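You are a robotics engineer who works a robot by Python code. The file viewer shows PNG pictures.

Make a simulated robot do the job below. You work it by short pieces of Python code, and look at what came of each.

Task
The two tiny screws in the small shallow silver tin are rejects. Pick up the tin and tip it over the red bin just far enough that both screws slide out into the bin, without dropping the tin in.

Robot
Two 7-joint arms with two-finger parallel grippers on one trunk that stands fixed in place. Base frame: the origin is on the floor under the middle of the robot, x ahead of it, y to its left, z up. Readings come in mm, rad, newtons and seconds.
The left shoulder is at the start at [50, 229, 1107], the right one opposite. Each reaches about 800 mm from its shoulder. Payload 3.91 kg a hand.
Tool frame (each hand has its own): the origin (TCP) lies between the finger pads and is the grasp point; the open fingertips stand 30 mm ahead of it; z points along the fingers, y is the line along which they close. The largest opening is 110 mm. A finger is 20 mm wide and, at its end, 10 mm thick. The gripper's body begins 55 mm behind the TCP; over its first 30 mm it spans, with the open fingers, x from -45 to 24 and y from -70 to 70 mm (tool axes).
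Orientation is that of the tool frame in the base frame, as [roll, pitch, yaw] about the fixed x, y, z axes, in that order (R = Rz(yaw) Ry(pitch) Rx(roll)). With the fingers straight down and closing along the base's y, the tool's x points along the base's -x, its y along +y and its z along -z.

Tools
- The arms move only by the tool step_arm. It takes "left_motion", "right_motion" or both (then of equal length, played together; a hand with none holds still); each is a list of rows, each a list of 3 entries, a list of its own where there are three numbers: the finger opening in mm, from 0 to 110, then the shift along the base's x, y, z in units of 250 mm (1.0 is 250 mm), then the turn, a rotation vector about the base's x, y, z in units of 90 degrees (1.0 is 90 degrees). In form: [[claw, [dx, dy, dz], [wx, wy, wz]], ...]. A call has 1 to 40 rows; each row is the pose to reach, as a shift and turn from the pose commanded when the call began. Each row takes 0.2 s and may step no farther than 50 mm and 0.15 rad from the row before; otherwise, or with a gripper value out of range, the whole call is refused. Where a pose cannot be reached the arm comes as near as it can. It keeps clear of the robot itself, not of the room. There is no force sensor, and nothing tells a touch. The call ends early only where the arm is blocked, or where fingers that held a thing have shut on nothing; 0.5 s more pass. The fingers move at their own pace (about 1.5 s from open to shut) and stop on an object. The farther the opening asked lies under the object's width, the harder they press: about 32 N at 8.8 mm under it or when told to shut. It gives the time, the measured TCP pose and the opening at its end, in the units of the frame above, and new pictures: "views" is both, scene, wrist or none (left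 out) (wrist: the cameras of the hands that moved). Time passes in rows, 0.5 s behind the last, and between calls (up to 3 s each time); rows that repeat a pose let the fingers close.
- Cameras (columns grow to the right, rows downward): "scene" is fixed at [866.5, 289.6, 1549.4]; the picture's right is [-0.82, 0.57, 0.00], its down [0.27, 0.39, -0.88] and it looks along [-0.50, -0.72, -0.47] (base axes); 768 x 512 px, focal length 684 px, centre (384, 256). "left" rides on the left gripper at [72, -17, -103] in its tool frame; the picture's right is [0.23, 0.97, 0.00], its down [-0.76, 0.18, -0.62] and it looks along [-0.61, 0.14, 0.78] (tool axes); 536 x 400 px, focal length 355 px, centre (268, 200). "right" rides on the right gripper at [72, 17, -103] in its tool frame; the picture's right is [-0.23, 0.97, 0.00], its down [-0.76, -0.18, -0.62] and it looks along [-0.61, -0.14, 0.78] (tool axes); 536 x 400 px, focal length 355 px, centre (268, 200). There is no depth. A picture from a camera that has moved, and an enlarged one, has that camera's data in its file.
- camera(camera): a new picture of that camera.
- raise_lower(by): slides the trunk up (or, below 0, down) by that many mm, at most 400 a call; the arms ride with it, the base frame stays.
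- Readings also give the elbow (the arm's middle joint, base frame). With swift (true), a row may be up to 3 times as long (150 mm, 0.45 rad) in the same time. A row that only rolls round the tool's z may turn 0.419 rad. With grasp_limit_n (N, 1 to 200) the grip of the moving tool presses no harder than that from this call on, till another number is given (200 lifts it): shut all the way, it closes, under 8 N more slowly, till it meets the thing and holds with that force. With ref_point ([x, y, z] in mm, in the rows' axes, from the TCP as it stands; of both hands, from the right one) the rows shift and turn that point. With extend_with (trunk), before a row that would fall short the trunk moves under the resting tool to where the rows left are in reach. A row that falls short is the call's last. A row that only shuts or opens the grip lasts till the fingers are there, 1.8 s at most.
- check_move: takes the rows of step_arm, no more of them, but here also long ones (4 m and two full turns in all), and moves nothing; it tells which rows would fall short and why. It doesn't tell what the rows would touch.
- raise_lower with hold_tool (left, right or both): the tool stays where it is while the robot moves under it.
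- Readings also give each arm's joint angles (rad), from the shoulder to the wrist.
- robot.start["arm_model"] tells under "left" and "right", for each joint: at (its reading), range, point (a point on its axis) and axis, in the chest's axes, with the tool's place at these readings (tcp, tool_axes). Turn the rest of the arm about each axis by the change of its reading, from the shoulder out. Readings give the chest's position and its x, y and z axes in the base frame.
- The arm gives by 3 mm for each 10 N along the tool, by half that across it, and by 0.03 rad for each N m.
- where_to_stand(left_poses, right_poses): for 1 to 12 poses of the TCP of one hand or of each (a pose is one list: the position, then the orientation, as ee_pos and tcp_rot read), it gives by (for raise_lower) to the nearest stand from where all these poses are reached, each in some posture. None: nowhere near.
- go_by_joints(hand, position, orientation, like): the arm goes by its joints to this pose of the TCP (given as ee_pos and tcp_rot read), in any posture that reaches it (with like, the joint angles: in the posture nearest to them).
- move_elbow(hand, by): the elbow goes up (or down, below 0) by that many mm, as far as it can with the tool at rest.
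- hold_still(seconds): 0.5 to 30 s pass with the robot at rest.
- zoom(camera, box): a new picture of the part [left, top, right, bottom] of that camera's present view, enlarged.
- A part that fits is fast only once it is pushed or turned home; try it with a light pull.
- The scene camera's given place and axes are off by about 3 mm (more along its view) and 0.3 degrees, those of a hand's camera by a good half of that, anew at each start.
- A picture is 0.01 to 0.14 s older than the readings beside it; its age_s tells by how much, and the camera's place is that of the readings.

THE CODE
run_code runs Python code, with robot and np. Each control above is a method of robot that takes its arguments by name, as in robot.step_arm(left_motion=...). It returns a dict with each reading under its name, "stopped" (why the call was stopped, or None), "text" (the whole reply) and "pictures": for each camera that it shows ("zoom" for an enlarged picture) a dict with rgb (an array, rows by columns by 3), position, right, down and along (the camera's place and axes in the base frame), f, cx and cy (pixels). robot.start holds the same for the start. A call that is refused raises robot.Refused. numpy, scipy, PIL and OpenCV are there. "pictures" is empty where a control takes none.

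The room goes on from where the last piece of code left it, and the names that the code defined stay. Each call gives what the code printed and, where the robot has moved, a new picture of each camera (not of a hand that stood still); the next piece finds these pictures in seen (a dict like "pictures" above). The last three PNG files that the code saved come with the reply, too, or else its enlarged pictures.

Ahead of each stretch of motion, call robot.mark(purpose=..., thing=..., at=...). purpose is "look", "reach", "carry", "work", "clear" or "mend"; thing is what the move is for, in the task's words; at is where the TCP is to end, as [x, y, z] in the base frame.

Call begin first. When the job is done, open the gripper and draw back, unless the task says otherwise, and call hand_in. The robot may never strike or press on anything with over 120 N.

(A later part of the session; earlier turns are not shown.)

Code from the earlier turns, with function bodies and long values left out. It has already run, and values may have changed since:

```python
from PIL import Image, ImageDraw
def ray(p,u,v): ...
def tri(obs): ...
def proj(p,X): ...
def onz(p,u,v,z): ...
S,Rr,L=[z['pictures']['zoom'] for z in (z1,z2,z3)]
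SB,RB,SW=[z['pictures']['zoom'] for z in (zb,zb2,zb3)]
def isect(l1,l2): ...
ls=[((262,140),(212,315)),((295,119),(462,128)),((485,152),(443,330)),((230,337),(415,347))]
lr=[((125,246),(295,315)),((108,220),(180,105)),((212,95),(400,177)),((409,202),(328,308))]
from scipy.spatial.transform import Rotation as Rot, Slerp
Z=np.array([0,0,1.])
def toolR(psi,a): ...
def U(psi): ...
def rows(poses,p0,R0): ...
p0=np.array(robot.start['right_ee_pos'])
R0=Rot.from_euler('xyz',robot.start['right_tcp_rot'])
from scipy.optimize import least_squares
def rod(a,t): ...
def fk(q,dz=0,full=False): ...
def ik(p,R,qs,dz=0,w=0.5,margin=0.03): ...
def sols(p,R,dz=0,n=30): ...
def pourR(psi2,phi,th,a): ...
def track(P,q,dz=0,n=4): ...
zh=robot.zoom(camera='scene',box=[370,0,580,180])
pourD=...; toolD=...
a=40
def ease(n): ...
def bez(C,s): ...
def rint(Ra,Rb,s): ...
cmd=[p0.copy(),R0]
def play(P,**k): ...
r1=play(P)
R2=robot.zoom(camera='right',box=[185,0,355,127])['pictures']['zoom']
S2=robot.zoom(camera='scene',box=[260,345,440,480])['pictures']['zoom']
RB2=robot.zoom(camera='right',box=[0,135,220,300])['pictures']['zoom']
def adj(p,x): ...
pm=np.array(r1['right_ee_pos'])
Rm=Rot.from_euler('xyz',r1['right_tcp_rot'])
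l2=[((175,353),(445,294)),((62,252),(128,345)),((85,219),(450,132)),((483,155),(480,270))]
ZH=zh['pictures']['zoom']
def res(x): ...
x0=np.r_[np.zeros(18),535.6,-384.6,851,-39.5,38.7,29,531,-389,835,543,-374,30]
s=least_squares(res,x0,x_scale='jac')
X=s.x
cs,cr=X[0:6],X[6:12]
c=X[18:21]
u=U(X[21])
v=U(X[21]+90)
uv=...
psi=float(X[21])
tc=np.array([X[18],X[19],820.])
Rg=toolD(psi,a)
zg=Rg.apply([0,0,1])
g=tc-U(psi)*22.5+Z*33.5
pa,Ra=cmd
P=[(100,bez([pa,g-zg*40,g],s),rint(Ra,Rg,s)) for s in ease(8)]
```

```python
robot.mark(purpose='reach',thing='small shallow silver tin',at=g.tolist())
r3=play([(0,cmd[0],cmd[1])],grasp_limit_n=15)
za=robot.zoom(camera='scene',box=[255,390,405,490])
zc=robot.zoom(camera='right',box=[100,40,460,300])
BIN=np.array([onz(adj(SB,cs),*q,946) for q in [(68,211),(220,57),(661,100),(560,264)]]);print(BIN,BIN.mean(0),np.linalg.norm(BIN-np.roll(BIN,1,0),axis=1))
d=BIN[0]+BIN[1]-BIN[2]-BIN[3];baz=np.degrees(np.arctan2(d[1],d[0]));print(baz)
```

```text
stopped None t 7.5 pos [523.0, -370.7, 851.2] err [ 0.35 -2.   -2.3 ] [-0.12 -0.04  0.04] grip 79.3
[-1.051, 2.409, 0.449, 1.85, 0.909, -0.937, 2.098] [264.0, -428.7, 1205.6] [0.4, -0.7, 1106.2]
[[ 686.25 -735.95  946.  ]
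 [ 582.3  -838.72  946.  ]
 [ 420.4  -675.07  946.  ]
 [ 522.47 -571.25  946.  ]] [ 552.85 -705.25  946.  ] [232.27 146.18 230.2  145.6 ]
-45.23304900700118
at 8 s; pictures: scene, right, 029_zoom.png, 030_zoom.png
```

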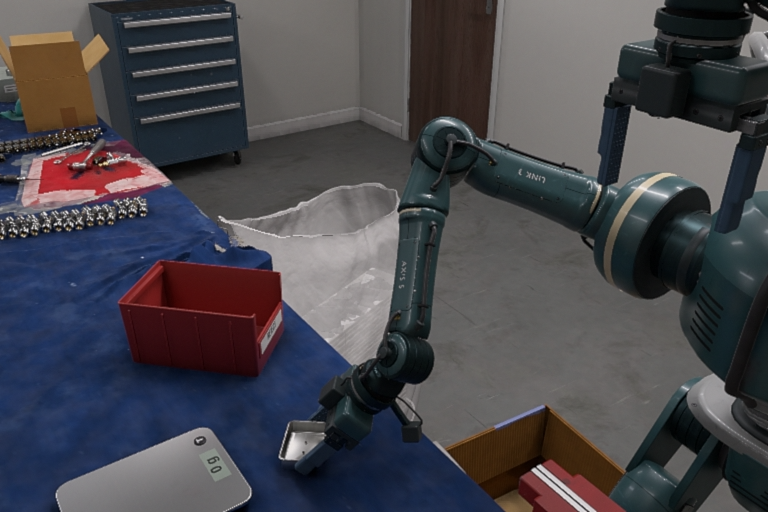

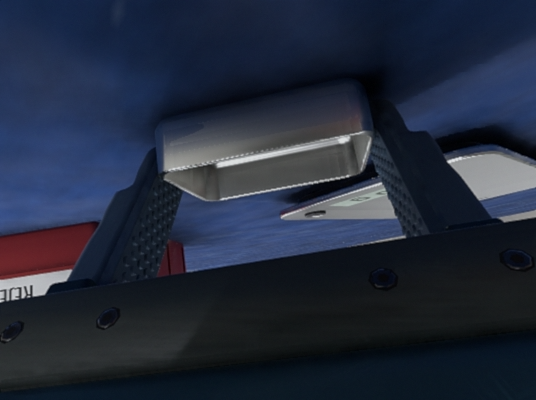

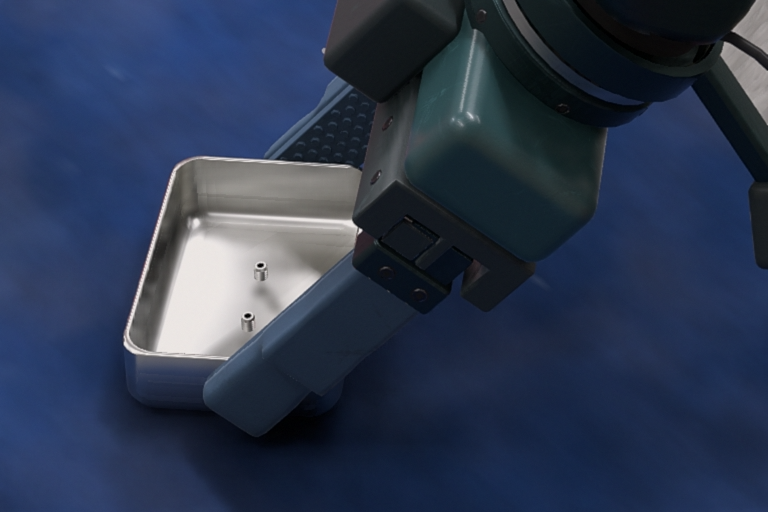

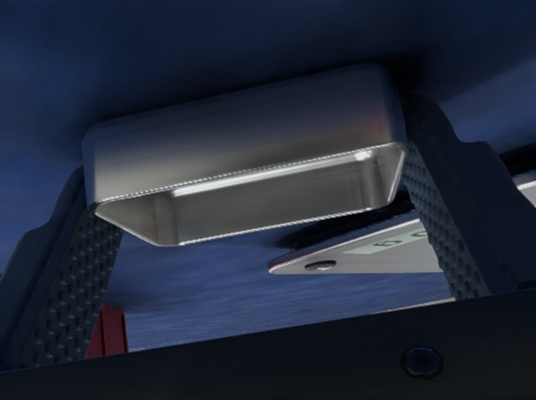

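```python
gm=np.array(r3['right_ee_pos']);Rgm=Rot.from_euler('xyz',r3['right_tcp_rot']);gcmd=cmd[0].copy()
u=U(psi);v=U(psi+90)
def box(lo,hi,st=5):
    G=np.meshgrid(*[np.linspace(l,h,max(2,int((h-l)/st)+1)) for l,h in zip(lo,hi)]);return np.stack([x.ravel() for x in G],1)
def tinT(P): return Rgm.inv().apply(tc+np.atleast_2d(P)@np.array([u,v,Z])-gm)
cyl=np.array([[40*np.cos(t),40*np.sin(t),z] for t in np.linspace(0,6.28,40) for z in range(-235,-100,5)])
parts=dict(tin=tinT(box([-30,-40,0],[30,40,22])),fing=np.r_[box([-11,39,-60],[11,56,30]),box([-11,-56,-60],[11,-39,30])],
  body=np.r_[box([-24,-62,-108],[24,62,-62]),box([-45,-20,-102],[-24,20,-62])],cam=box([55,0,-135],[100,35,-95]),wrist=cyl)
bc=BIN.mean(0);bu=U(baz);bv=U(baz+90)
walls=[([-116,69,-126],[116,75,0]),([-116,-75,-126],[116,-69,0]),([104,-75,-126],[117,75,0]),([-118,-75,-126],[-112,75,-55]),([-118,62,-126],[-112,75,0]),([-118,-75,-126],[-112,-62,0])]
def clear(p,R):
    o={}
    for k,Pt in parts.items():
        W=(p+R.apply(Pt)-bc)@np.array([bu,bv,Z]).T
        o[k]=int(min(np.linalg.norm(np.maximum(0,np.maximum(np.array(l)-W,W-np.array(h))),axis=1).min() for l,h in walls))
    return o
lipT=tinT([26,37,22])[0];nT=Rgm.inv().apply(Z)
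PHI=55
def sm(t): t=np.clip(t,0,1);return t*t*(3-2*t)
def pourpose(th):
    R=pourD(baz,PHI,th,a)
    s=sm(th/85)
    lip=bc+bu*(20-15*s)+bv*(25-33*s)+Z*(48-44*s)
    return lip-R.apply(lipT),R
for th in (0,15,30,45,60,75,90,100,110,120,130,140):
    p,R=pourpose(th);print(th,p,clear(p,R),'normal',np.array([bu,bv,Z])@R.apply(nT))
pe,Re=pourpose(0)
carry=lambda s:(bez([gcmd,gcmd+Z*150,gcmd+Z*190+[0,-40,0],pe+[0,130,15],pe],s),rint(Rg,Re,sm(s)))
Pc=[(0,*carry(s)) for s in ease(18)]
for _,p,R in Pc: print(p,clear(p,R))
print(robot.check_move(right_motion=rows(Pc+[(0,*pourpose(t)) for t in range(10,141,10)],*cmd))['text'])
```

```text
0 [ 524.41 -695.46 1003.24] {'tin': 30, 'fing': 27, 'body': 89, 'cam': 90, 'wrist': 118} normal [ 0. -0.  1.]
15 [ 526.52 -713.7  1014.39] {'tin': 41, 'fing': 46, 'body': 105, 'cam': 98, 'wrist': 137} normal [0.08 0.25 0.97]
30 [ 533.56 -731.19 1018.59] {'tin': 49, 'fing': 59, 'body': 108, 'cam': 105, 'wrist': 143} normal [-0.06  0.5   0.87]
45 [ 540.18 -736.98 1017.83] {'tin': 36, 'fing': 42, 'body': 87, 'cam': 118, 'wrist': 135} normal [-0.33  0.62  0.71]
60 [ 540.21 -732.09 1014.31] {'tin': 29, 'fing': 26, 'body': 70, 'cam': 113, 'wrist': 118} normal [-0.58  0.64  0.5 ]
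75 [ 536.15 -721.68 1010.41] {'tin': 27, 'fing': 18, 'body': 54, 'cam': 104, 'wrist': 94} normal [-0.75  0.61  0.26]
90 [ 532.8  -708.28 1008.32] {'tin': 31, 'fing': 19, 'body': 41, 'cam': 93, 'wrist': 73} normal [-0.82  0.57 -0.  ]
100 [ 530.54 -699.06 1005.83] {'tin': 35, 'fing': 21, 'body': 32, 'cam': 83, 'wrist': 60} normal [-0.83  0.53 -0.17]
110 [ 528.22 -690.2  1001.64] {'tin': 39, 'fing': 24, 'body': 21, 'cam': 71, 'wrist': 48} normal [-0.8   0.5  -0.34]
120 [ 526.29 -681.9   995.88] {'tin': 41, 'fing': 23, 'body': 11, 'cam': 59, 'wrist': 39} normal [-0.73  0.46 -0.5 ]
130 [ 525.15 -674.35  988.73] {'tin': 41, 'fing': 21, 'body': 4, 'cam': 46, 'wrist': 33} normal [-0.64  0.41 -0.64]
140 [ 525.18 -667.7   980.41] {'tin': 41, 'fing': 23, 'body': 4, 'cam': 37, 'wrist': 19} normal [-0.53  0.36 -0.77]
[ 522.65 -368.72  858.8 ] {'tin': 138, 'fing': 139, 'body': 174, 'cam': 277, 'wrist': 214}
[ 522.65 -369.    873.31] {'tin': 138, 'fing': 139, 'body': 174, 'cam': 276, 'wrist': 215}
[ 522.65 -370.14  894.4 ] {'tin': 137, 'fing': 138, 'body': 173, 'cam': 275, 'wrist': 217}
[ 522.66 -373.08  919.08] {'tin': 134, 'fing': 135, 'body': 174, 'cam': 273, 'wrist': 221}
[ 522.69 -379.02  944.43] {'tin': 128, 'fing': 129, 'body': 176, 'cam': 270, 'wrist': 225}
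[ 522.75 -389.19  967.95] {'tin': 117, 'fing': 119, 'body': 178, 'cam': 265, 'wrist': 228}
[ 522.85 -404.65  987.79] {'tin': 102, 'fing': 107, 'body': 177, 'cam': 256, 'wrist': 227}
[ 523.   -426.04 1002.84] {'tin': 84, 'fing': 93, 'body': 172, 'cam': 243, 'wrist': 221}
[ 523.2  -453.31 1012.79] {'tin': 64, 'fing': 77, 'body': 164, 'cam': 225, 'wrist': 211}
[ 523.44 -485.67 1017.99] {'tin': 46, 'fing': 61, 'body': 153, 'cam': 202, 'wrist': 197}
[ 523.69 -521.55 1019.28] {'tin': 41, 'fing': 48, 'body': 138, 'cam': 178, 'wrist': 181}
[ 523.92 -558.87 1017.81] {'tin': 40, 'fing': 45, 'body': 122, 'cam': 154, 'wrist': 163}
[ 524.12 -595.25 1014.76] {'tin': 37, 'fing': 44, 'body': 107, 'cam': 135, 'wrist': 146}
[ 524.27 -628.38 1011.19] {'tin': 33, 'fing': 35, 'body': 98, 'cam': 117, 'wrist': 133}
[ 524.36 -656.29 1007.9 ] {'tin': 33, 'fing': 31, 'body': 93, 'cam': 102, 'wrist': 127}
[ 524.4  -677.47 1005.36] {'tin': 39, 'fing': 31, 'body': 91, 'cam': 94, 'wrist': 125}
[ 524.41 -690.82 1003.78] {'tin': 33, 'fing': 27, 'body': 89, 'cam': 90, 'wrist': 120}
[ 524.41 -695.46 1003.24] {'tin': 30, 'fing': 27, 'body': 89, 'cam': 90, 'wrist': 118}
right hand would fall short: row 32 (row 32: joint 1 at its end (1 is at the shoulder); short by 4.0 mm and 0.052 rad; another posture of the arm reaches the last pose; with extend_with the robot looks for a place from which the rows are in reach)
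at 8 s; pictures: scene
```

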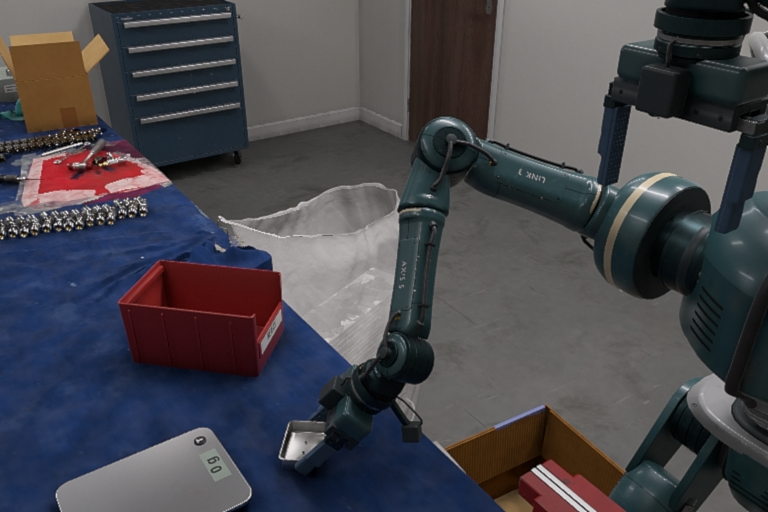

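```python
def pourpose(th):
    R=pourD(baz,PHI,th,a)
    s=sm(th/85)
    lip=bc+bu*(25-3*s)+bv*(32-46*sm(th/115))+Z*(50-40*s+22*sm((th-105)/40))
    return lip-R.apply(lipT),R
for th in (0,15,30,45,60,75,90,100,110,120,130,140):
    p,R=pourpose(th);print(th,p,clear(p,R))
pe,Re=pourpose(0)
Pc=[(0,*carry(s)) for s in ease(19)]
print(min(min(clear(p,R).values()) for _,p,R in Pc))
ck=robot.check_move(right_motion=rows(Pc+[(0,*pourpose(t)) for t in range(10,131,10)],*cmd))['text'];print(ck)
assert 'every row' in ck
robot.mark(purpose='carry',thing='small shallow silver tin',at=pe.tolist())
r4=play(Pc)
uv=proj(adj(robot.start['pictures']['scene'],cs),pe)[0]
za=robot.zoom(camera='scene',box=[int(uv[0]-90),int(uv[1]-40),int(uv[0]+60),int(uv[1]+60)])
zc=robot.zoom(camera='right',box=[100,40,460,300])
```

```text
0 [ 532.9  -694.08 1005.24] {'tin': 36, 'fing': 29, 'body': 91, 'cam': 86, 'wrist': 122}
15 [ 536.12 -712.62 1016.72] {'tin': 47, 'fing': 47, 'body': 104, 'cam': 100, 'wrist': 142}
30 [ 545.66 -731.07 1021.73] {'tin': 53, 'fing': 57, 'body': 115, 'cam': 108, 'wrist': 148}
45 [ 554.93 -738.59 1022.01] {'tin': 45, 'fing': 52, 'body': 94, 'cam': 121, 'wrist': 141}
60 [ 556.54 -736.31 1019.47] {'tin': 38, 'fing': 36, 'body': 77, 'cam': 118, 'wrist': 125}
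75 [ 551.75 -729.5  1016.25] {'tin': 35, 'fing': 26, 'body': 62, 'cam': 109, 'wrist': 103}
90 [ 544.47 -720.65 1014.32] {'tin': 35, 'fing': 22, 'body': 46, 'cam': 99, 'wrist': 78}
100 [ 539.78 -713.85 1011.83] {'tin': 37, 'fing': 23, 'body': 35, 'cam': 89, 'wrist': 62}
110 [ 536.11 -706.31 1008.59] {'tin': 40, 'fing': 26, 'body': 24, 'cam': 78, 'wrist': 47}
120 [ 534.   -698.2  1008.85] {'tin': 46, 'fing': 28, 'body': 15, 'cam': 70, 'wrist': 37}
130 [ 532.86 -690.65 1009.77] {'tin': 52, 'fing': 27, 'body': 10, 'cam': 62, 'wrist': 32}
140 [ 532.89 -684.   1007.46] {'tin': 56, 'fing': 25, 'body': 5, 'cam': 52, 'wrist': 26}
29
right hand would fall short: row 23, 28, 29, 30, 31, 32 (row 23: joint 1, 5 at its end (1 is at the shoulder); short by 10.0 mm and 0.262 rad; another posture of the arm reaches the last pose; with extend_with the robot looks for a place from which the rows are in reach)
Traceback (most recent call last):
  File "code14", line 13, in <module>
    assert 'every row' in ck
           ^^^^^^^^^^^^^^^^^
AssertionError
at 8 s; pictures: scene
```

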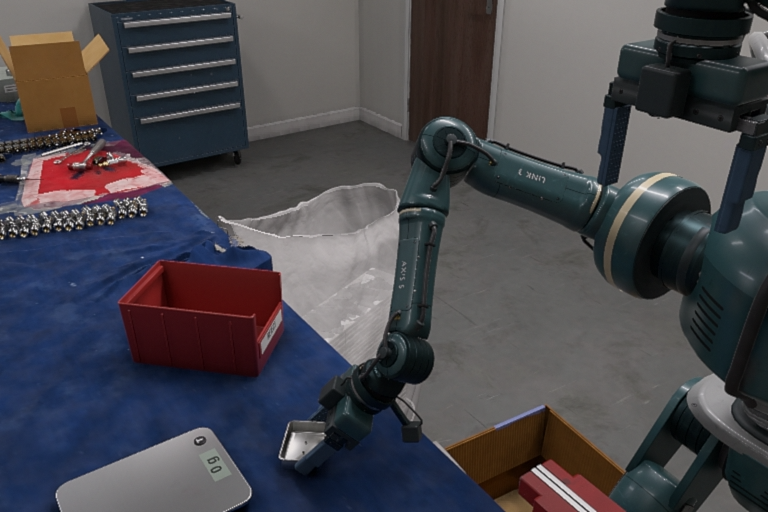

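```python
BB=np.array([bu,bv,Z])
def pourpose(th):
    R=pourD(baz,PHI,th,a)
    s=sm(th/110);s2=sm((th-100)/45)
    return bc+bu*(-32+19*s-8*s2)+bv*(-13*s+10*s2)+Z*(60+1*s+14*s2),R
for th in (0,15,30,45,60,75,90,100,110,120,130,140):
    p,R=pourpose(th);print(th,p,'lip',BB@(p+R.apply(lipT)-bc),clear(p,R))
pe,Re=pourpose(0)
Pc=[(0,*carry(s)) for s in ease(18)]
print(min(min(clear(p,R).values()) for _,p,R in Pc))
ck=robot.check_move(right_motion=rows(Pc+[(0,*pourpose(t)) for t in np.linspace(0,132,23)[1:]],*cmd))['text'];print(ck)
if 'every row' in ck:
    robot.mark(purpose='carry',thing='small shallow silver tin',at=pe.tolist())
    r4=play(Pc)
    uv=proj(adj(robot.start['pictures']['scene'],cs),pe)[0]
    za=robot.zoom(camera='scene',box=[int(uv[0]-90),int(uv[1]-40),int(uv[0]+60),int(uv[1]+60)])
    zc=robot.zoom(camera='right',box=[100,40,460,300])
```

```text
0 [ 530.32 -682.53 1006.  ] lip [14.97 38.3  50.76] {'tin': 39, 'fing': 32, 'body': 92, 'cam': 89, 'wrist': 125}
15 [ 530.53 -683.68 1006.05] lip [ 0.27 46.27 36.03] {'tin': 27, 'fing': 28, 'body': 88, 'cam': 100, 'wrist': 135}
30 [ 531.08 -686.66 1006.18] lip [-17.65  45.16  23.02] {'tin': 27, 'fing': 31, 'body': 90, 'cam': 100, 'wrist': 136}
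45 [ 531.83 -690.8  1006.37] lip [-26.83  33.64  12.59] {'tin': 32, 'fing': 49, 'body': 82, 'cam': 103, 'wrist': 129}
60 [ 532.68 -695.39 1006.57] lip [-23.23  19.38   5.44] {'tin': 37, 'fing': 46, 'body': 66, 'cam': 105, 'wrist': 115}
75 [ 533.48 -699.75 1006.76] lip [-11.88   6.8    2.04] {'tin': 32, 'fing': 31, 'body': 54, 'cam': 99, 'wrist': 95}
90 [ 534.11 -703.2  1006.91] lip [ 2.31 -3.5   2.59] {'tin': 33, 'fing': 22, 'body': 41, 'cam': 91, 'wrist': 74}
100 [ 534.37 -704.65 1006.98] lip [11.66 -9.22  5.15] {'tin': 35, 'fing': 21, 'body': 32, 'cam': 84, 'wrist': 59}
110 [ 534.65 -703.57 1008.77] lip [ 19.02 -12.85  11.13] {'tin': 41, 'fing': 27, 'body': 24, 'cam': 78, 'wrist': 47}
120 [ 535.08 -699.87 1012.84] lip [ 23.94 -14.41  20.95] {'tin': 49, 'fing': 31, 'body': 18, 'cam': 74, 'wrist': 40}
130 [ 535.55 -695.75 1017.37] lip [ 27.52 -15.68  32.64] {'tin': 56, 'fing': 30, 'body': 13, 'cam': 68, 'wrist': 34}
140 [ 535.88 -692.89 1020.52] lip [ 30.42 -18.14  44.11] {'tin': 63, 'fing': 29, 'body': 8, 'cam': 61, 'wrist': 29}
32
every row is in reach
stopped None t 11.4 pos [532.3, -683.7, 1005.2] err [ 1.98 -1.17 -0.8 ] [ 0.04 -0.12  0.03] grip 79.2
[-0.759, 2.03, 0.403, 1.1, 1.592, -0.803, 0.756] [162.3, -501.6, 1198.1] [0.4, -0.8, 1106.3]
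at 11 s; pictures: scene, right, 038_zoom.png, 039_zoom.png
```

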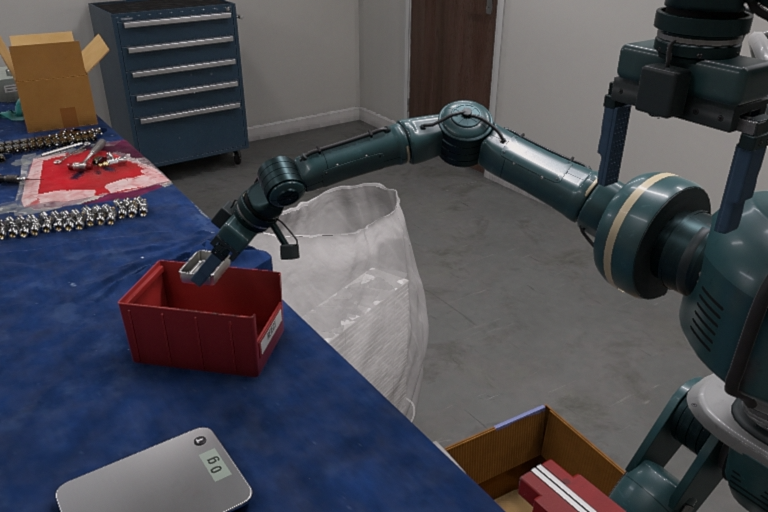

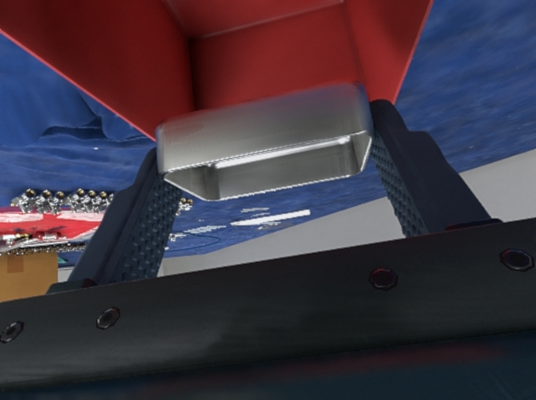

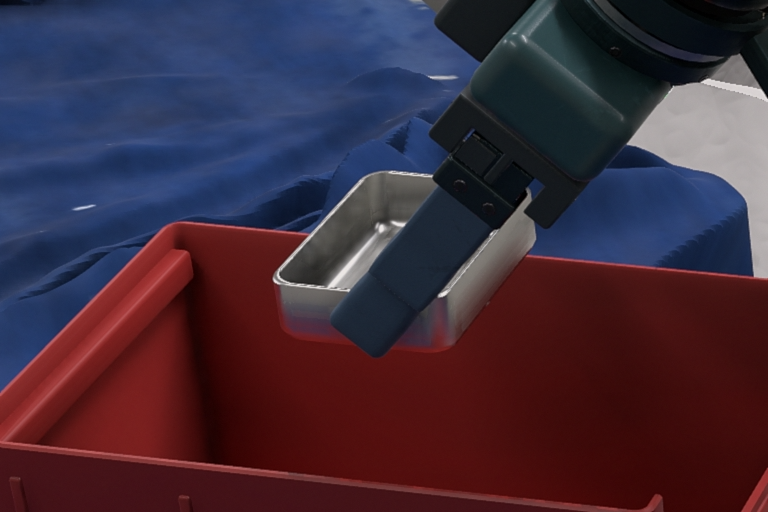

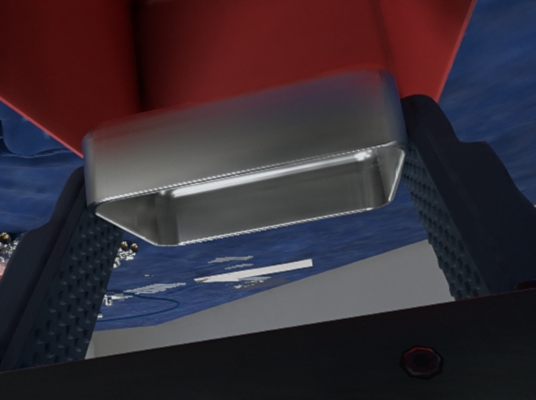

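```python
p=adj(seen['right'],cr);empty_view=seen['right']
W=np.array([BB@(onz(p,*q,946)-bc) for q in ((0,30),(150,137),(433,0),(396,100))]);print(W)
def tilt(t0,t1,n):
    T=np.linspace(t0,t1,200);Rs=[pourpose(t)[1] for t in T]
    cum=np.r_[0,np.cumsum([(y*x.inv()).magnitude() for x,y in zip(Rs[:-1],Rs[1:])])]
    w=np.minimum(1,np.minimum(np.arange(n)+.7,n-np.arange(n)-.3)/3);s=np.cumsum(w)/w.sum()
    print('max step',cum[-1]*np.diff(np.r_[0,s]).max())
    return [(0,*pourpose(t)) for t in np.interp(s*cum[-1],cum,T)]
def looktin():
    uv=proj(adj(robot.start['pictures']['scene'],cs),cmd[0]+cmd[1].apply(tinT([0,0,10])[0]))[0]
    robot.zoom(camera='scene',box=[int(uv[0]-64),int(uv[1]-43),int(uv[0]+64),int(uv[1]+43)])
    robot.zoom(camera='right',box=[140,50,400,245])
if np.all(np.abs(np.abs(W[:,1])-73)<7):
    P=tilt(0,92,21)
    robot.mark(purpose='work',thing='tip the tin over the red bin',at=P[-1][1].tolist())
    r5=play(P);looktin()
```

```text
[[-66.86 -73.58   0.  ]
 [ 32.62 -74.06   0.  ]
 [-28.11  72.49   0.  ]
 [ 55.14  73.31   0.  ]]
max step 0.12655029053277853
stopped None t 16.1 pos [535.8, -704.2, 1005.3] err [ 1.63 -0.65 -1.63] [ 0.01  0.04 -0.08] grip 79.2
[-0.744, 1.866, 0.353, 1.344, 0.449, -0.625, -0.407] [127.5, -524.3, 1168.6] [0.4, -0.7, 1106.2]
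at 16 s; pictures: scene, right, 042_zoom.png, 043_zoom.png
```

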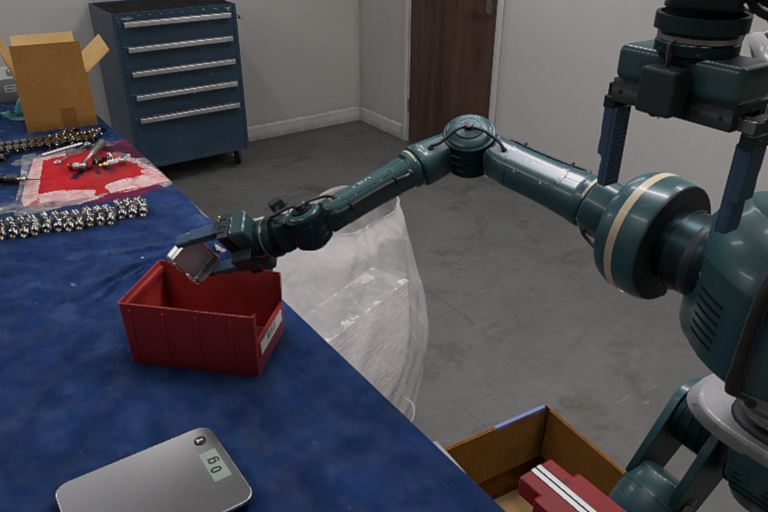

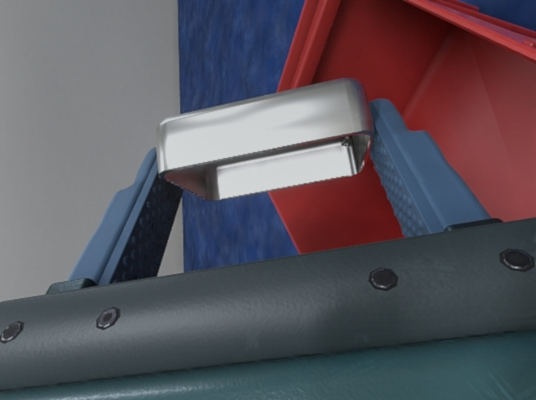

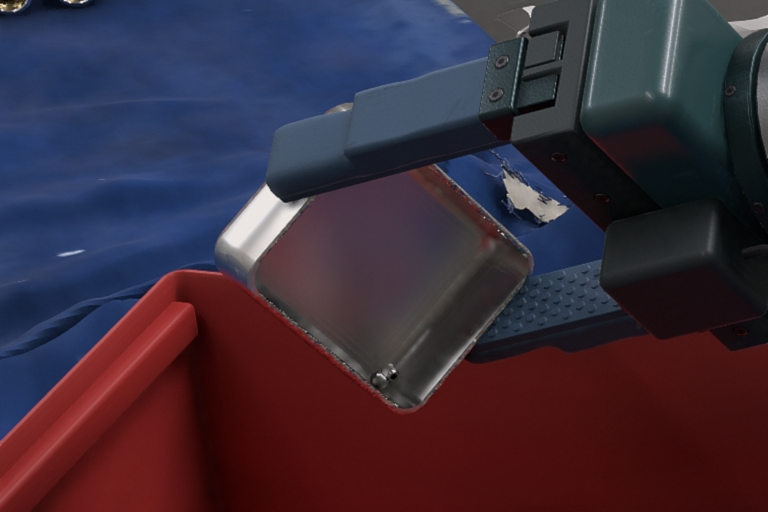

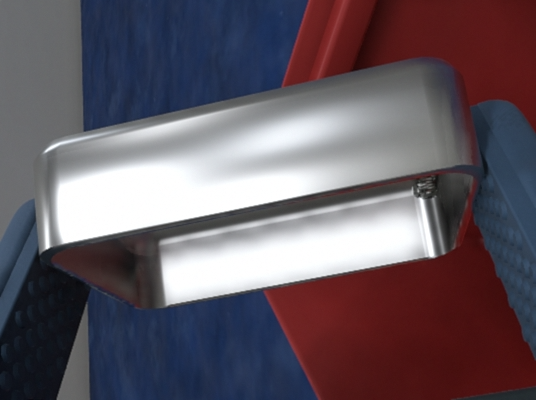

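```python
v92=seen['right']
P=tilt(92,110,8)
robot.mark(purpose='work',thing='tip the tin over the red bin',at=P[-1][1].tolist())
r6=play(P);looktin()
zf=robot.zoom(camera='right',box=[336,60,536,230])
```

```text
max step 0.05866006313553132
stopped None t 17.9 pos [535.1, -703.6, 1008.3] err [ 0.45 -0.03 -0.47] [-0.29  0.01 -0.14] grip 79.2
[-0.906, 1.843, 0.419, 1.372, -0.093, -0.763, -0.115] [133.4, -526.0, 1146.8] [0.4, -0.7, 1106.3]
at 18 s; pictures: scene, right, 046_zoom.png, 047_zoom.png, 048_zoom.png
```

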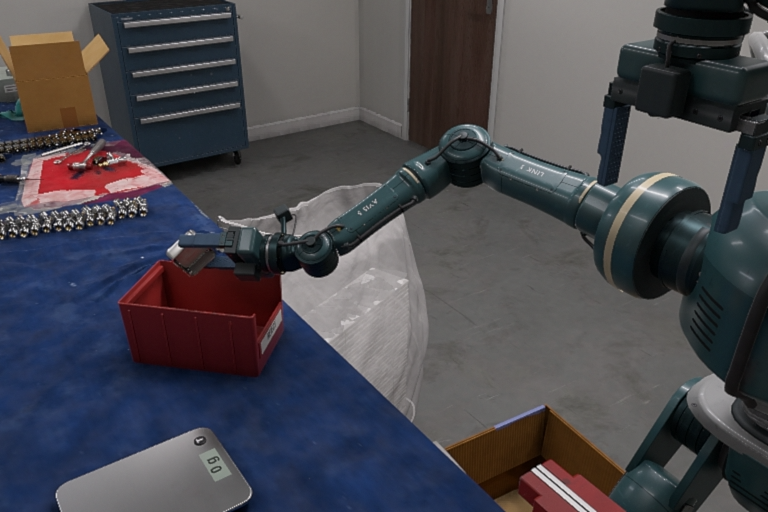

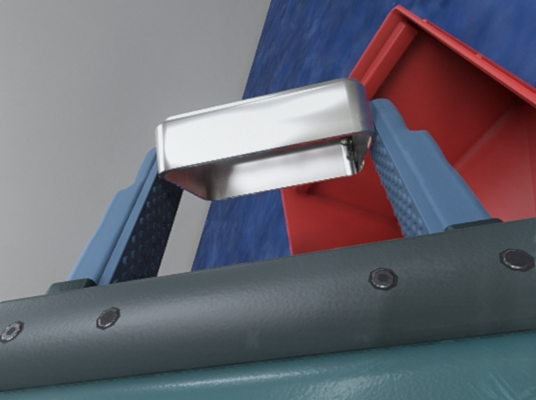

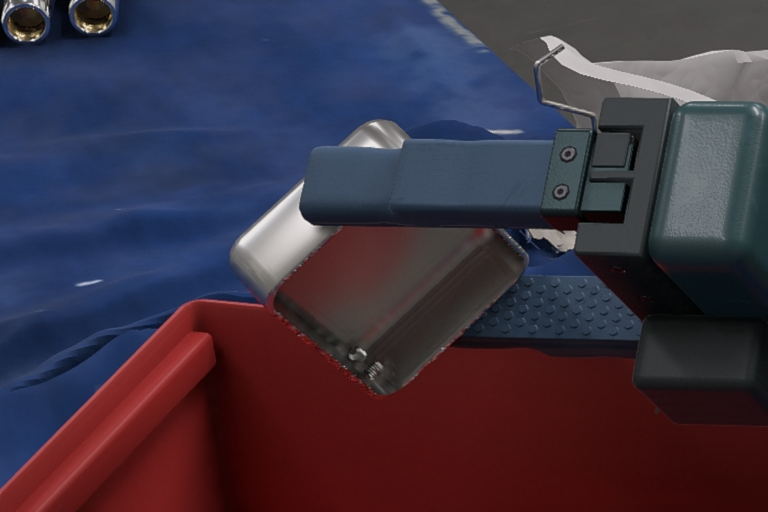

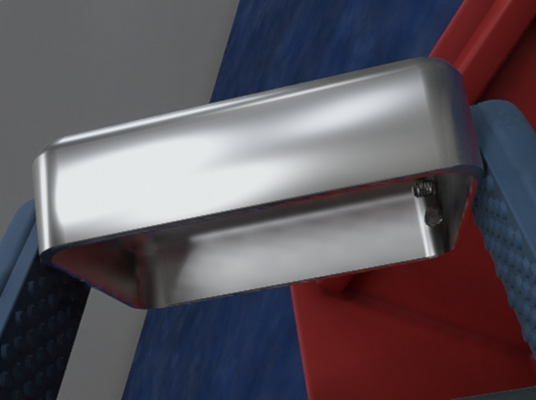

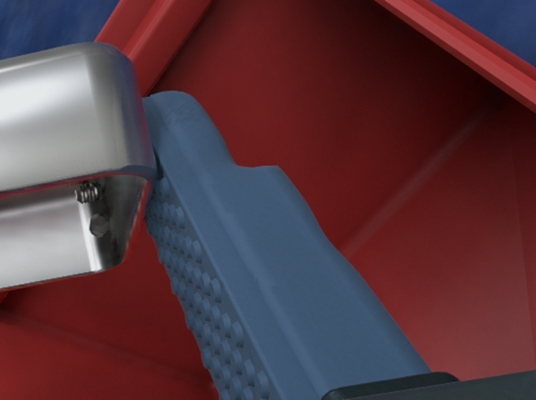

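```python
v110=seen['right']
P=tilt(110,120,5)
ck=robot.check_move(right_motion=rows(P,*cmd))['text'];print(ck)
print(robot.check_move(right_motion=rows(P+[(0,*pourpose(t)) for t in (124,128,132,136,140)],*cmd))['text'])
if 'every row' in ck:
    robot.mark(purpose='work',thing='tip the tin over the red bin',at=P[-1][1].tolist())
    r7=play(P);looktin()
    zf=robot.zoom(camera='right',box=[336,60,536,230])
```

```text
max step 0.06284886813238184
every row is in reach
every row is in reach
stopped None t 19.4 pos [535.3, -700.6, 1011.8] err [ 0.22 -0.73 -1.04] [ 0.02  0.09 -0.12] grip 79.2
[-0.97, 1.885, 0.382, 1.363, -0.274, -0.897, 0.016] [147.7, -525.9, 1148.0] [0.4, -0.7, 1106.3]
at 20 s; pictures: scene, right, 053_zoom.png, 054_zoom.png, 055_zoom.png
```

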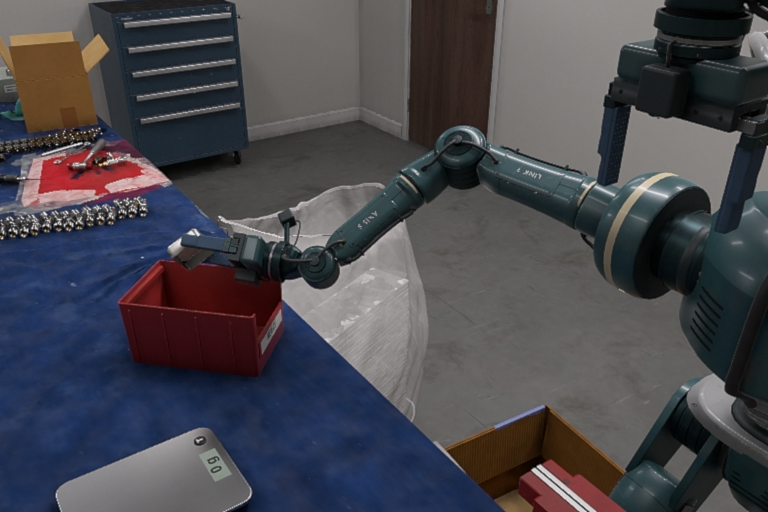

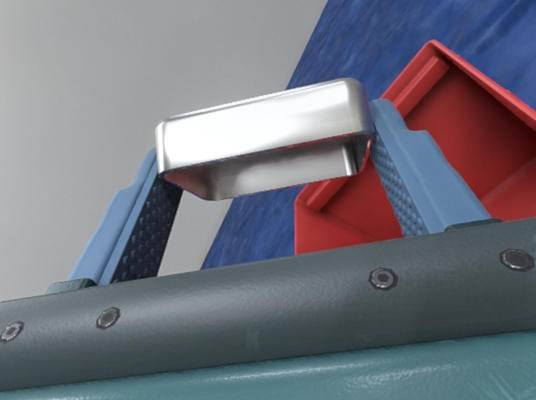

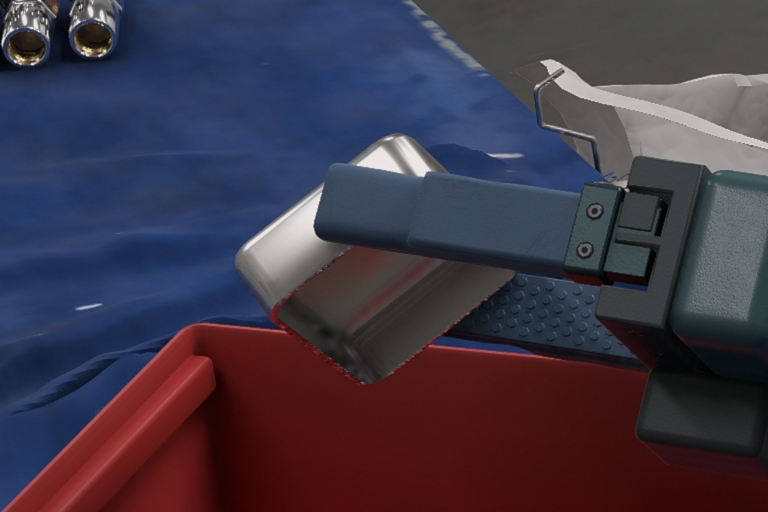

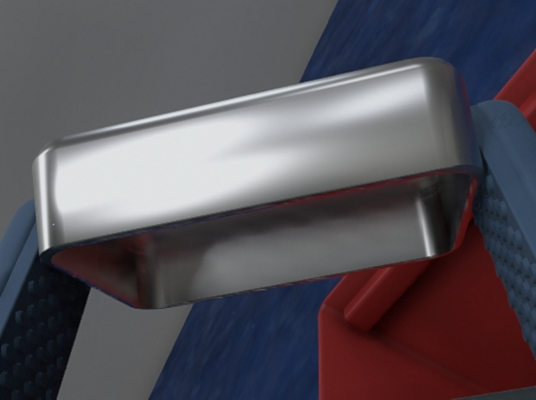

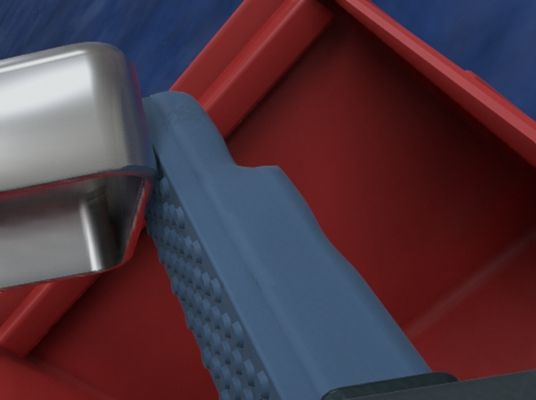

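```python
mask=Image.new('L',(536,400),255);d=ImageDraw.Draw(mask)
d.polygon([(0,298),(65,283),(120,190),(155,148),(157,122),(350,77),(392,100),(430,132),(492,220),(536,217),(536,400),(0,400)],fill=0)
d.polygon([(183,192),(210,202),(357,176),(372,155),(402,237),(160,277)],fill=255)
mask=np.array(mask)>0
pw=seen['right'];pm7=np.array(r7['right_ee_pos']);Rm7=Rot.from_euler('xyz',r7['right_tcp_rot'])
def camat(p,R):
    D=R*Rm7.inv();q=dict(pw);q['position']=p+D.apply(pw['position']-pm7)
    for k in ('right','down','along'):q[k]=D.apply(pw[k])
    return q
F=box([-110,-68,-121],[110,68,-121],9);F=np.unique(F,axis=0)
def cover(p,R):
    q=camat(p,R);uv=proj(q,bc+F@BB);ok=(uv[:,0]>=0)&(uv[:,0]<536)&(uv[:,1]>=0)&(uv[:,1]<400)
    ok[ok]=mask[uv[ok,1].astype(int),uv[ok,0].astype(int)]
    c=BB@(q['position']-bc);D=c-F
    for ax,val,top,ext in ((1,71,0,116),(1,-71,0,116),(0,-114,-55,73)):
        t=(val-F[:,ax])/D[:,ax];H=F+D*t[:,None];ok&=~((t>0)&(t<1)&(H[:,2]<top)&(np.abs(H[:,1-ax])<ext))
    return ok
for dz,du in ((0,0),(20,-20),(35,-40),(50,-60)):
    print(dz,du,[(th,round(cover(pourpose(th)[0]+Z*dz+bu*du,pourpose(th)[1]).mean(),2)) for th in range(0,121,10)])
zs=robot.zoom(camera='scene',box=[200,290,400,420])
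```

```text
0 0 [(0, np.float64(0.12)), (10, np.float64(0.23)), (20, np.float64(0.28)), (30, np.float64(0.31)), (40, np.float64(0.36)), (50, np.float64(0.4)), (60, np.float64(0.42)), (70, np.float64(0.41)), (80, np.float64(0.34)), (90, np.float64(0.25)), (100, np.float64(0.16)), (110, np.float64(0.12)), (120, np.float64(0.04))]
20 -20 [(0, np.float64(0.1)), (10, np.float64(0.23)), (20, np.float64(0.3)), (30, np.float64(0.34)), (40, np.float64(0.38)), (50, np.float64(0.44)), (60, np.float64(0.44)), (70, np.float64(0.46)), (80, np.float64(0.43)), (90, np.float64(0.32)), (100, np.float64(0.22)), (110, np.float64(0.13)), (120, np.float64(0.05))]
35 -40 [(0, np.float64(0.12)), (10, np.float64(0.24)), (20, np.float64(0.32)), (30, np.float64(0.34)), (40, np.float64(0.4)), (50, np.float64(0.48)), (60, np.float64(0.5)), (70, np.float64(0.52)), (80, np.float64(0.5)), (90, np.float64(0.38)), (100, np.float64(0.27)), (110, np.float64(0.16)), (120, np.float64(0.06))]
50 -60 [(0, np.float64(0.13)), (10, np.float64(0.28)), (20, np.float64(0.35)), (30, np.float64(0.38)), (40, np.float64(0.4)), (50, np.float64(0.46)), (60, np.float64(0.55)), (70, np.float64(0.57)), (80, np.float64(0.56)), (90, np.float64(0.44)), (100, np.float64(0.31)), (110, np.float64(0.2)), (120, np.float64(0.08))]
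at 20 s; pictures: 057_zoom.png
```

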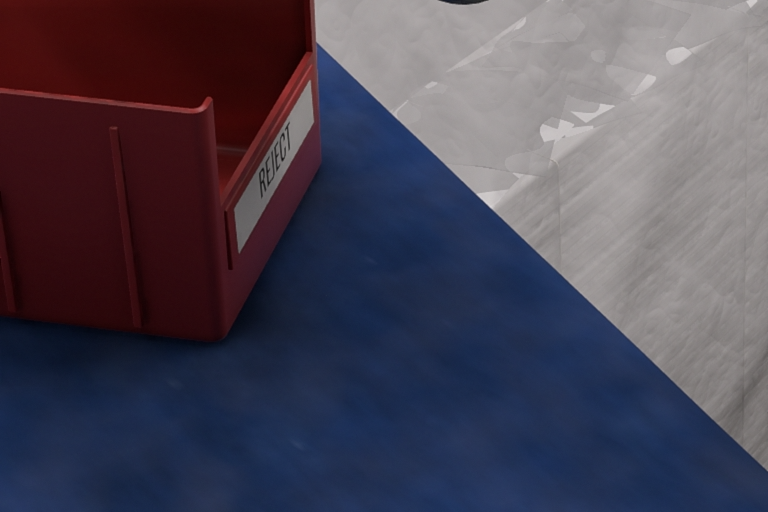

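```python
pb,Rb=cmd[0].copy(),cmd[1]
best=[]
for dy in (60,90,120,150,180):
  for dx in (0,-25,-50):
    for dz in (20,40,60):
      for s in (0.3,0.4,0.5,0.6):
        p=pb+[dx,dy,dz];R=rint(Rb,Rg,s);best.append((round(float(cover(p,R).mean()),2),dx,dy,dz,s))
best.sort(reverse=True);print(best[:25]);print([b for b in best if b[1]==0][:8]);print([b for b in best if b[1]==-25][:8])
```

```text
[(0.39, -50, 90, 20, 0.3), (0.39, -50, 60, 20, 0.3), (0.36, -50, 120, 20, 0.3), (0.34, -50, 60, 20, 0.4), (0.33, -50, 90, 20, 0.4), (0.32, -50, 150, 20, 0.3), (0.32, -50, 90, 40, 0.3), (0.3, -50, 120, 40, 0.3), (0.3, -50, 60, 40, 0.3), (0.29, -50, 120, 20, 0.4), (0.28, -50, 60, 20, 0.5), (0.27, -25, 90, 20, 0.3), (0.27, -25, 60, 20, 0.3), (0.27, -50, 150, 40, 0.3), (0.27, -50, 90, 40, 0.4), (0.27, -50, 60, 40, 0.4), (0.26, -50, 90, 20, 0.5), (0.25, -25, 120, 20, 0.3), (0.25, -50, 120, 60, 0.3), (0.25, -50, 90, 60, 0.3), (0.24, -50, 120, 40, 0.4), (0.23, -25, 60, 20, 0.4), (0.23, -50, 180, 20, 0.3), (0.23, -50, 150, 60, 0.3), (0.23, -50, 60, 60, 0.3)]
[(0.17, 0, 90, 20, 0.3), (0.17, 0, 60, 20, 0.3), (0.15, 0, 120, 20, 0.3), (0.14, 0, 60, 20, 0.4), (0.13, 0, 90, 40, 0.3), (0.13, 0, 90, 20, 0.4), (0.12, 0, 120, 40, 0.3), (0.11, 0, 150, 20, 0.3)]
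[(0.27, -25, 90, 20, 0.3), (0.27, -25, 60, 20, 0.3), (0.25, -25, 120, 20, 0.3), (0.23, -25, 60, 20, 0.4), (0.22, -25, 90, 20, 0.4), (0.21, -25, 90, 40, 0.3), (0.2, -25, 150, 20, 0.3), (0.2, -25, 120, 40, 0.3)]
at 20 s; pictures: none, as the robot has not moved
```

```python
best=[]
for du in (-40,-70,-100,-130):
  for dv in (0,25,50,75):
    for dz in (10,35,60):
      for th in (45,55,65,75,85):
        for daz in (-20,-10,0,10):
          p=pb+bu*du+bv*dv+Z*dz;R=pourD(baz+daz,PHI,th,a)
          ex=np.degrees((R*Rb.inv()).magnitude()+(Rg*R.inv()).magnitude()-(Rg*Rb.inv()).magnitude())
          best.append((round(float(cover(p,R).mean()),2),du,dv,dz,th,daz,int(ex)))
best.sort(reverse=True)
for mx in (10,15,20,30,60): print(mx,[b for b in best if b[-1]<=mx][:6])
```

```text
10 [(0.63, -100, 50, 60, 85, -20, 6), (0.62, -100, 25, 60, 85, -10, 7), (0.62, -100, 0, 60, 85, 0, 10), (0.62, -100, 0, 60, 75, -10, 9), (0.61, -70, 0, 60, 75, -10, 9), (0.61, -100, 25, 60, 75, -20, 7)]
15 [(0.63, -100, 50, 60, 85, -20, 6), (0.62, -100, 25, 60, 85, -10, 7), (0.62, -100, 0, 60, 85, 0, 10), (0.62, -100, 0, 60, 75, -10, 9), (0.61, -70, 0, 60, 75, -10, 9), (0.61, -100, 25, 60, 75, -20, 7)]
20 [(0.63, -100, 50, 60, 85, -20, 6), (0.62, -100, 25, 60, 85, -10, 7), (0.62, -100, 0, 60, 85, 0, 10), (0.62, -100, 0, 60, 75, -10, 9), (0.61, -70, 0, 60, 75, -10, 9), (0.61, -100, 25, 60, 75, -20, 7)]
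30 [(0.63, -100, 50, 60, 85, -20, 6), (0.62, -100, 25, 60, 85, -10, 7), (0.62, -100, 0, 60, 85, 0, 10), (0.62, -100, 0, 60, 75, -10, 9), (0.61, -70, 0, 60, 75, -10, 9), (0.61, -100, 25, 60, 75, -20, 7)]
60 [(0.63, -100, 50, 60, 85, -20, 6), (0.62, -100, 25, 60, 85, -10, 7), (0.62, -100, 0, 60, 85, 0, 10), (0.62, -100, 0, 60, 75, -10, 9), (0.61, -70, 0, 60, 75, -10, 9), (0.61, -100, 25, 60, 75, -20, 7)]
at 20 s; pictures: none, as the robot has not moved
```

```python
from scipy.interpolate import CubicSpline
pv=pb+bu*-65+bv*2+Z*42;Rv=pourD(baz-8,PHI,74,a)
pdown=gcmd+Z*0.3
cp=CubicSpline([0,.33,.82,1],[pb,pv,pdown+[-12,-28,105],pdown],bc_type=('natural',(1,np.array([0,0,-520.]))))
rv=lambda R:(R*Rg.inv()).as_rotvec()
crv=CubicSpline([0,.33,.88],[rv(Rb),rv(Rv),np.zeros(3)],bc_type=('natural',(1,np.zeros(3))))
back=lambda s:(cp(s),Rot.from_rotvec(crv(min(s,.88)))*Rg)
import matplotlib;matplotlib.use('Agg')
```

```text
Traceback (most recent call last):
  File "code22", line 9, in <module>
    import matplotlib;matplotlib.use('Agg')
    ^^^^^^^^^^^^^^^^^
ModuleNotFoundError: No module named 'matplotlib'
at 20 s; pictures: none, as the robot has not moved
```

```python
for s in np.linspace(0,1,21):
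    p,R=back(s);print(round(s,2),p,clear(p,R),cover(p,R).mean().round(2),'tilt',np.degrees(np.arccos(R.apply(nT)[2])).round())
nu=len(np.unique(F[:,0]))
maps=[cover(*back(s)).reshape(nu,-1)[::-1,::-1] for s in (.2,.27,.33,.4,.47,.55)]
for i in range(nu): print('   '.join(''.join('#' if x else '.' for x in m[i]) for m in maps))
print(robot.check_move(right_motion=rows([(0,*back(s)) for s in np.linspace(0,1,28)[1:]],*cmd))['text'])
```

```text
0.0 [ 535.08 -699.87 1012.84] {'tin': 49, 'fing': 31, 'body': 18, 'cam': 74, 'wrist': 40} 0.04 tilt 120.0
0.05 [ 526.67 -698.12 1020.97] {'tin': 49, 'fing': 35, 'body': 30, 'cam': 89, 'wrist': 56} 0.09 tilt 113.0
0.1 [ 518.5  -695.61 1028.86] {'tin': 48, 'fing': 36, 'body': 41, 'cam': 104, 'wrist': 75} 0.15 tilt 106.0
0.15 [ 510.8  -691.56 1036.24] {'tin': 49, 'fing': 40, 'body': 54, 'cam': 118, 'wrist': 94} 0.2 tilt 100.0
0.2 [ 503.82 -685.19 1042.88] {'tin': 51, 'fing': 45, 'body': 69, 'cam': 132, 'wrist': 114} 0.28 tilt 93.0
0.25 [ 497.79 -675.75 1048.52] {'tin': 57, 'fing': 50, 'body': 87, 'cam': 144, 'wrist': 134} 0.38 tilt 86.0
0.3 [ 492.96 -662.46 1052.91] {'tin': 65, 'fing': 56, 'body': 105, 'cam': 154, 'wrist': 150} 0.55 tilt 79.0
0.35 [ 489.55 -644.56 1055.8 ] {'tin': 68, 'fing': 64, 'body': 117, 'cam': 163, 'wrist': 163} 0.58 tilt 71.0
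0.4 [ 487.63 -622.08 1056.93] {'tin': 57, 'fing': 63, 'body': 126, 'cam': 174, 'wrist': 175} 0.48 tilt 63.0
0.45 [ 487.08 -596.02 1056.03] {'tin': 44, 'fing': 55, 'body': 140, 'cam': 184, 'wrist': 188} 0.3 tilt 54.0
0.5 [ 487.74 -567.47 1052.8 ] {'tin': 44, 'fing': 64, 'body': 155, 'cam': 197, 'wrist': 200} 0.18 tilt 45.0
0.55 [ 489.46 -537.48 1046.98] {'tin': 59, 'fing': 76, 'body': 168, 'cam': 203, 'wrist': 211} 0.16 tilt 36.0
0.6 [ 492.09 -507.14 1038.29] {'tin': 68, 'fing': 87, 'body': 174, 'cam': 210, 'wrist': 218} 0.26 tilt 28.0
0.65 [ 495.48 -477.52 1026.44] {'tin': 66, 'fing': 84, 'body': 176, 'cam': 218, 'wrist': 219} 0.42 tilt 20.0
0.7 [ 499.48 -449.7  1011.16] {'tin': 69, 'fing': 85, 'body': 174, 'cam': 230, 'wrist': 220} 0.4 tilt 13.0
0.75 [ 503.93 -424.76  992.16] {'tin': 83, 'fing': 92, 'body': 172, 'cam': 242, 'wrist': 220} 0.28 tilt 7.0
0.8 [ 508.69 -403.76  969.17] {'tin': 102, 'fing': 106, 'body': 170, 'cam': 254, 'wrist': 220} 0.13 tilt 3.0
0.85 [ 513.59 -387.72  942.02] {'tin': 118, 'fing': 122, 'body': 170, 'cam': 263, 'wrist': 219} 0.02 tilt 0.0
0.9 [ 518.08 -376.84  912.05] {'tin': 130, 'fing': 132, 'body': 171, 'cam': 270, 'wrist': 216} 0.0 tilt 0.0
0.95 [ 521.37 -370.66  881.79] {'tin': 136, 'fing': 137, 'body': 173, 'cam': 275, 'wrist': 215} 0.0 tilt 0.0
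1.0 [ 522.65 -368.7   853.8 ] {'tin': 138, 'fing': 139, 'body': 174, 'cam': 277, 'wrist': 214} 0.0 tilt 0.0
##.......######.   ........#######.   .....#########..   ##########......   ########........   #########.......
##.......######.   ........#######.   ......########..   .#########......   ########........   #########.......
#........######.   ........#######.   ......########..   .#########......   #######.........   ########........
#........######.   ........#######.   .....#########..   .#########......   #######.........   #######.........
.........######.   .......########.   .....#########..   .#########......   #######.........   ######..........
.........######.   .......########.   .....#########..   .#########......   ######..........   ######..........
........#######.   .......########.   .....#########..   .#########......   ######..........   #####...........
........#######.   .......########.   .....#########..   .########.......   ######..........   ####............
........#######.   .......########.   ....##########..   .########.......   #####...........   ####............
.......########.   ......#########.   ....##########..   #########.......   #####...........   ###.............
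.......########.   ......#########.   ....##########..   #########.......   #####...........   ##..............
.......########.   .....##########.   ...###########..   #########.......   ####............   #...............
......########..   .....##########.   ...###########..   #########.......   ####............   #...............
......#######...   ....###########.   ..############..   #########.......   ####............   ................
......#####.....   ....###########.   ..############..   #########.......   ###.............   ................
......####......   ...###########..   .#############..   ########........   ###.............   ................
.......#........   ...#########....   ##############..   ########........   ###.............   ................
................   ..########......   ##############..   ########........   ##..............   ................
................   ..#######.......   ##############..   ########........   ##..............   ................
................   ...####.........   ###########.....   ########........   ##..............   ................
................   ...##...........   ########........   ########........   #...............   ................
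................   ................   #####...........   ########........   ................   ................
................   ................   ###.............   ................   ................   ................
................   ................   ................   ................   ................   ................
................   ................   ................   ................   ................   ................
every row is in reach
at 20 s; pictures: scene
```

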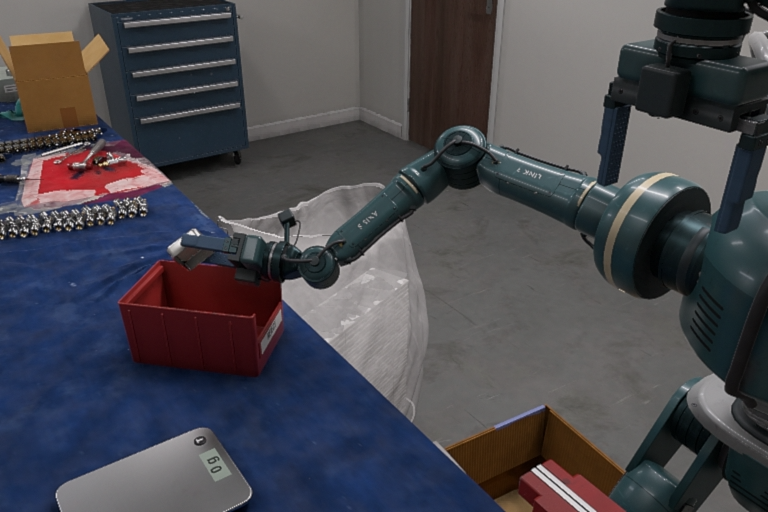

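```python
def lookbin():
    q=seen['right'];uv=proj(q,bc+F@BB);lo=np.clip(uv.min(0)-8,0,[535,399]);hi=np.clip(uv.max(0)+8,0,[536,260])
    return robot.zoom(camera='right',box=[int(lo[0]),int(lo[1]),int(hi[0]),int(hi[1])])
robot.mark(purpose='carry',thing='small shallow silver tin',at=pdown.tolist())
sA=0.335
r8=play([(0,*back(s*sA)) for s in ease(10)])
zb4=lookbin()
uv=proj(adj(robot.start['pictures']['scene'],cs),cmd[0]+cmd[1].apply(tinT([0,0,10])[0]))[0]
z_=robot.zoom(camera='scene',box=[int(uv[0]-64),int(uv[1]-43),int(uv[0]+64),int(uv[1]+43)])
```

```text
stopped None t 22.3 pos [491.3, -650.8, 1054.8] err [ 0.89 -0.35 -0.3 ] [-0.07 -0.01 -0.14] grip 79.2
[-0.377, 1.817, 0.326, 1.562, 0.897, -1.079, -0.588] [98.4, -527.5, 1175.1] [0.4, -0.7, 1106.4]
at 22 s; pictures: scene, right, 061_zoom.png, 062_zoom.png
```

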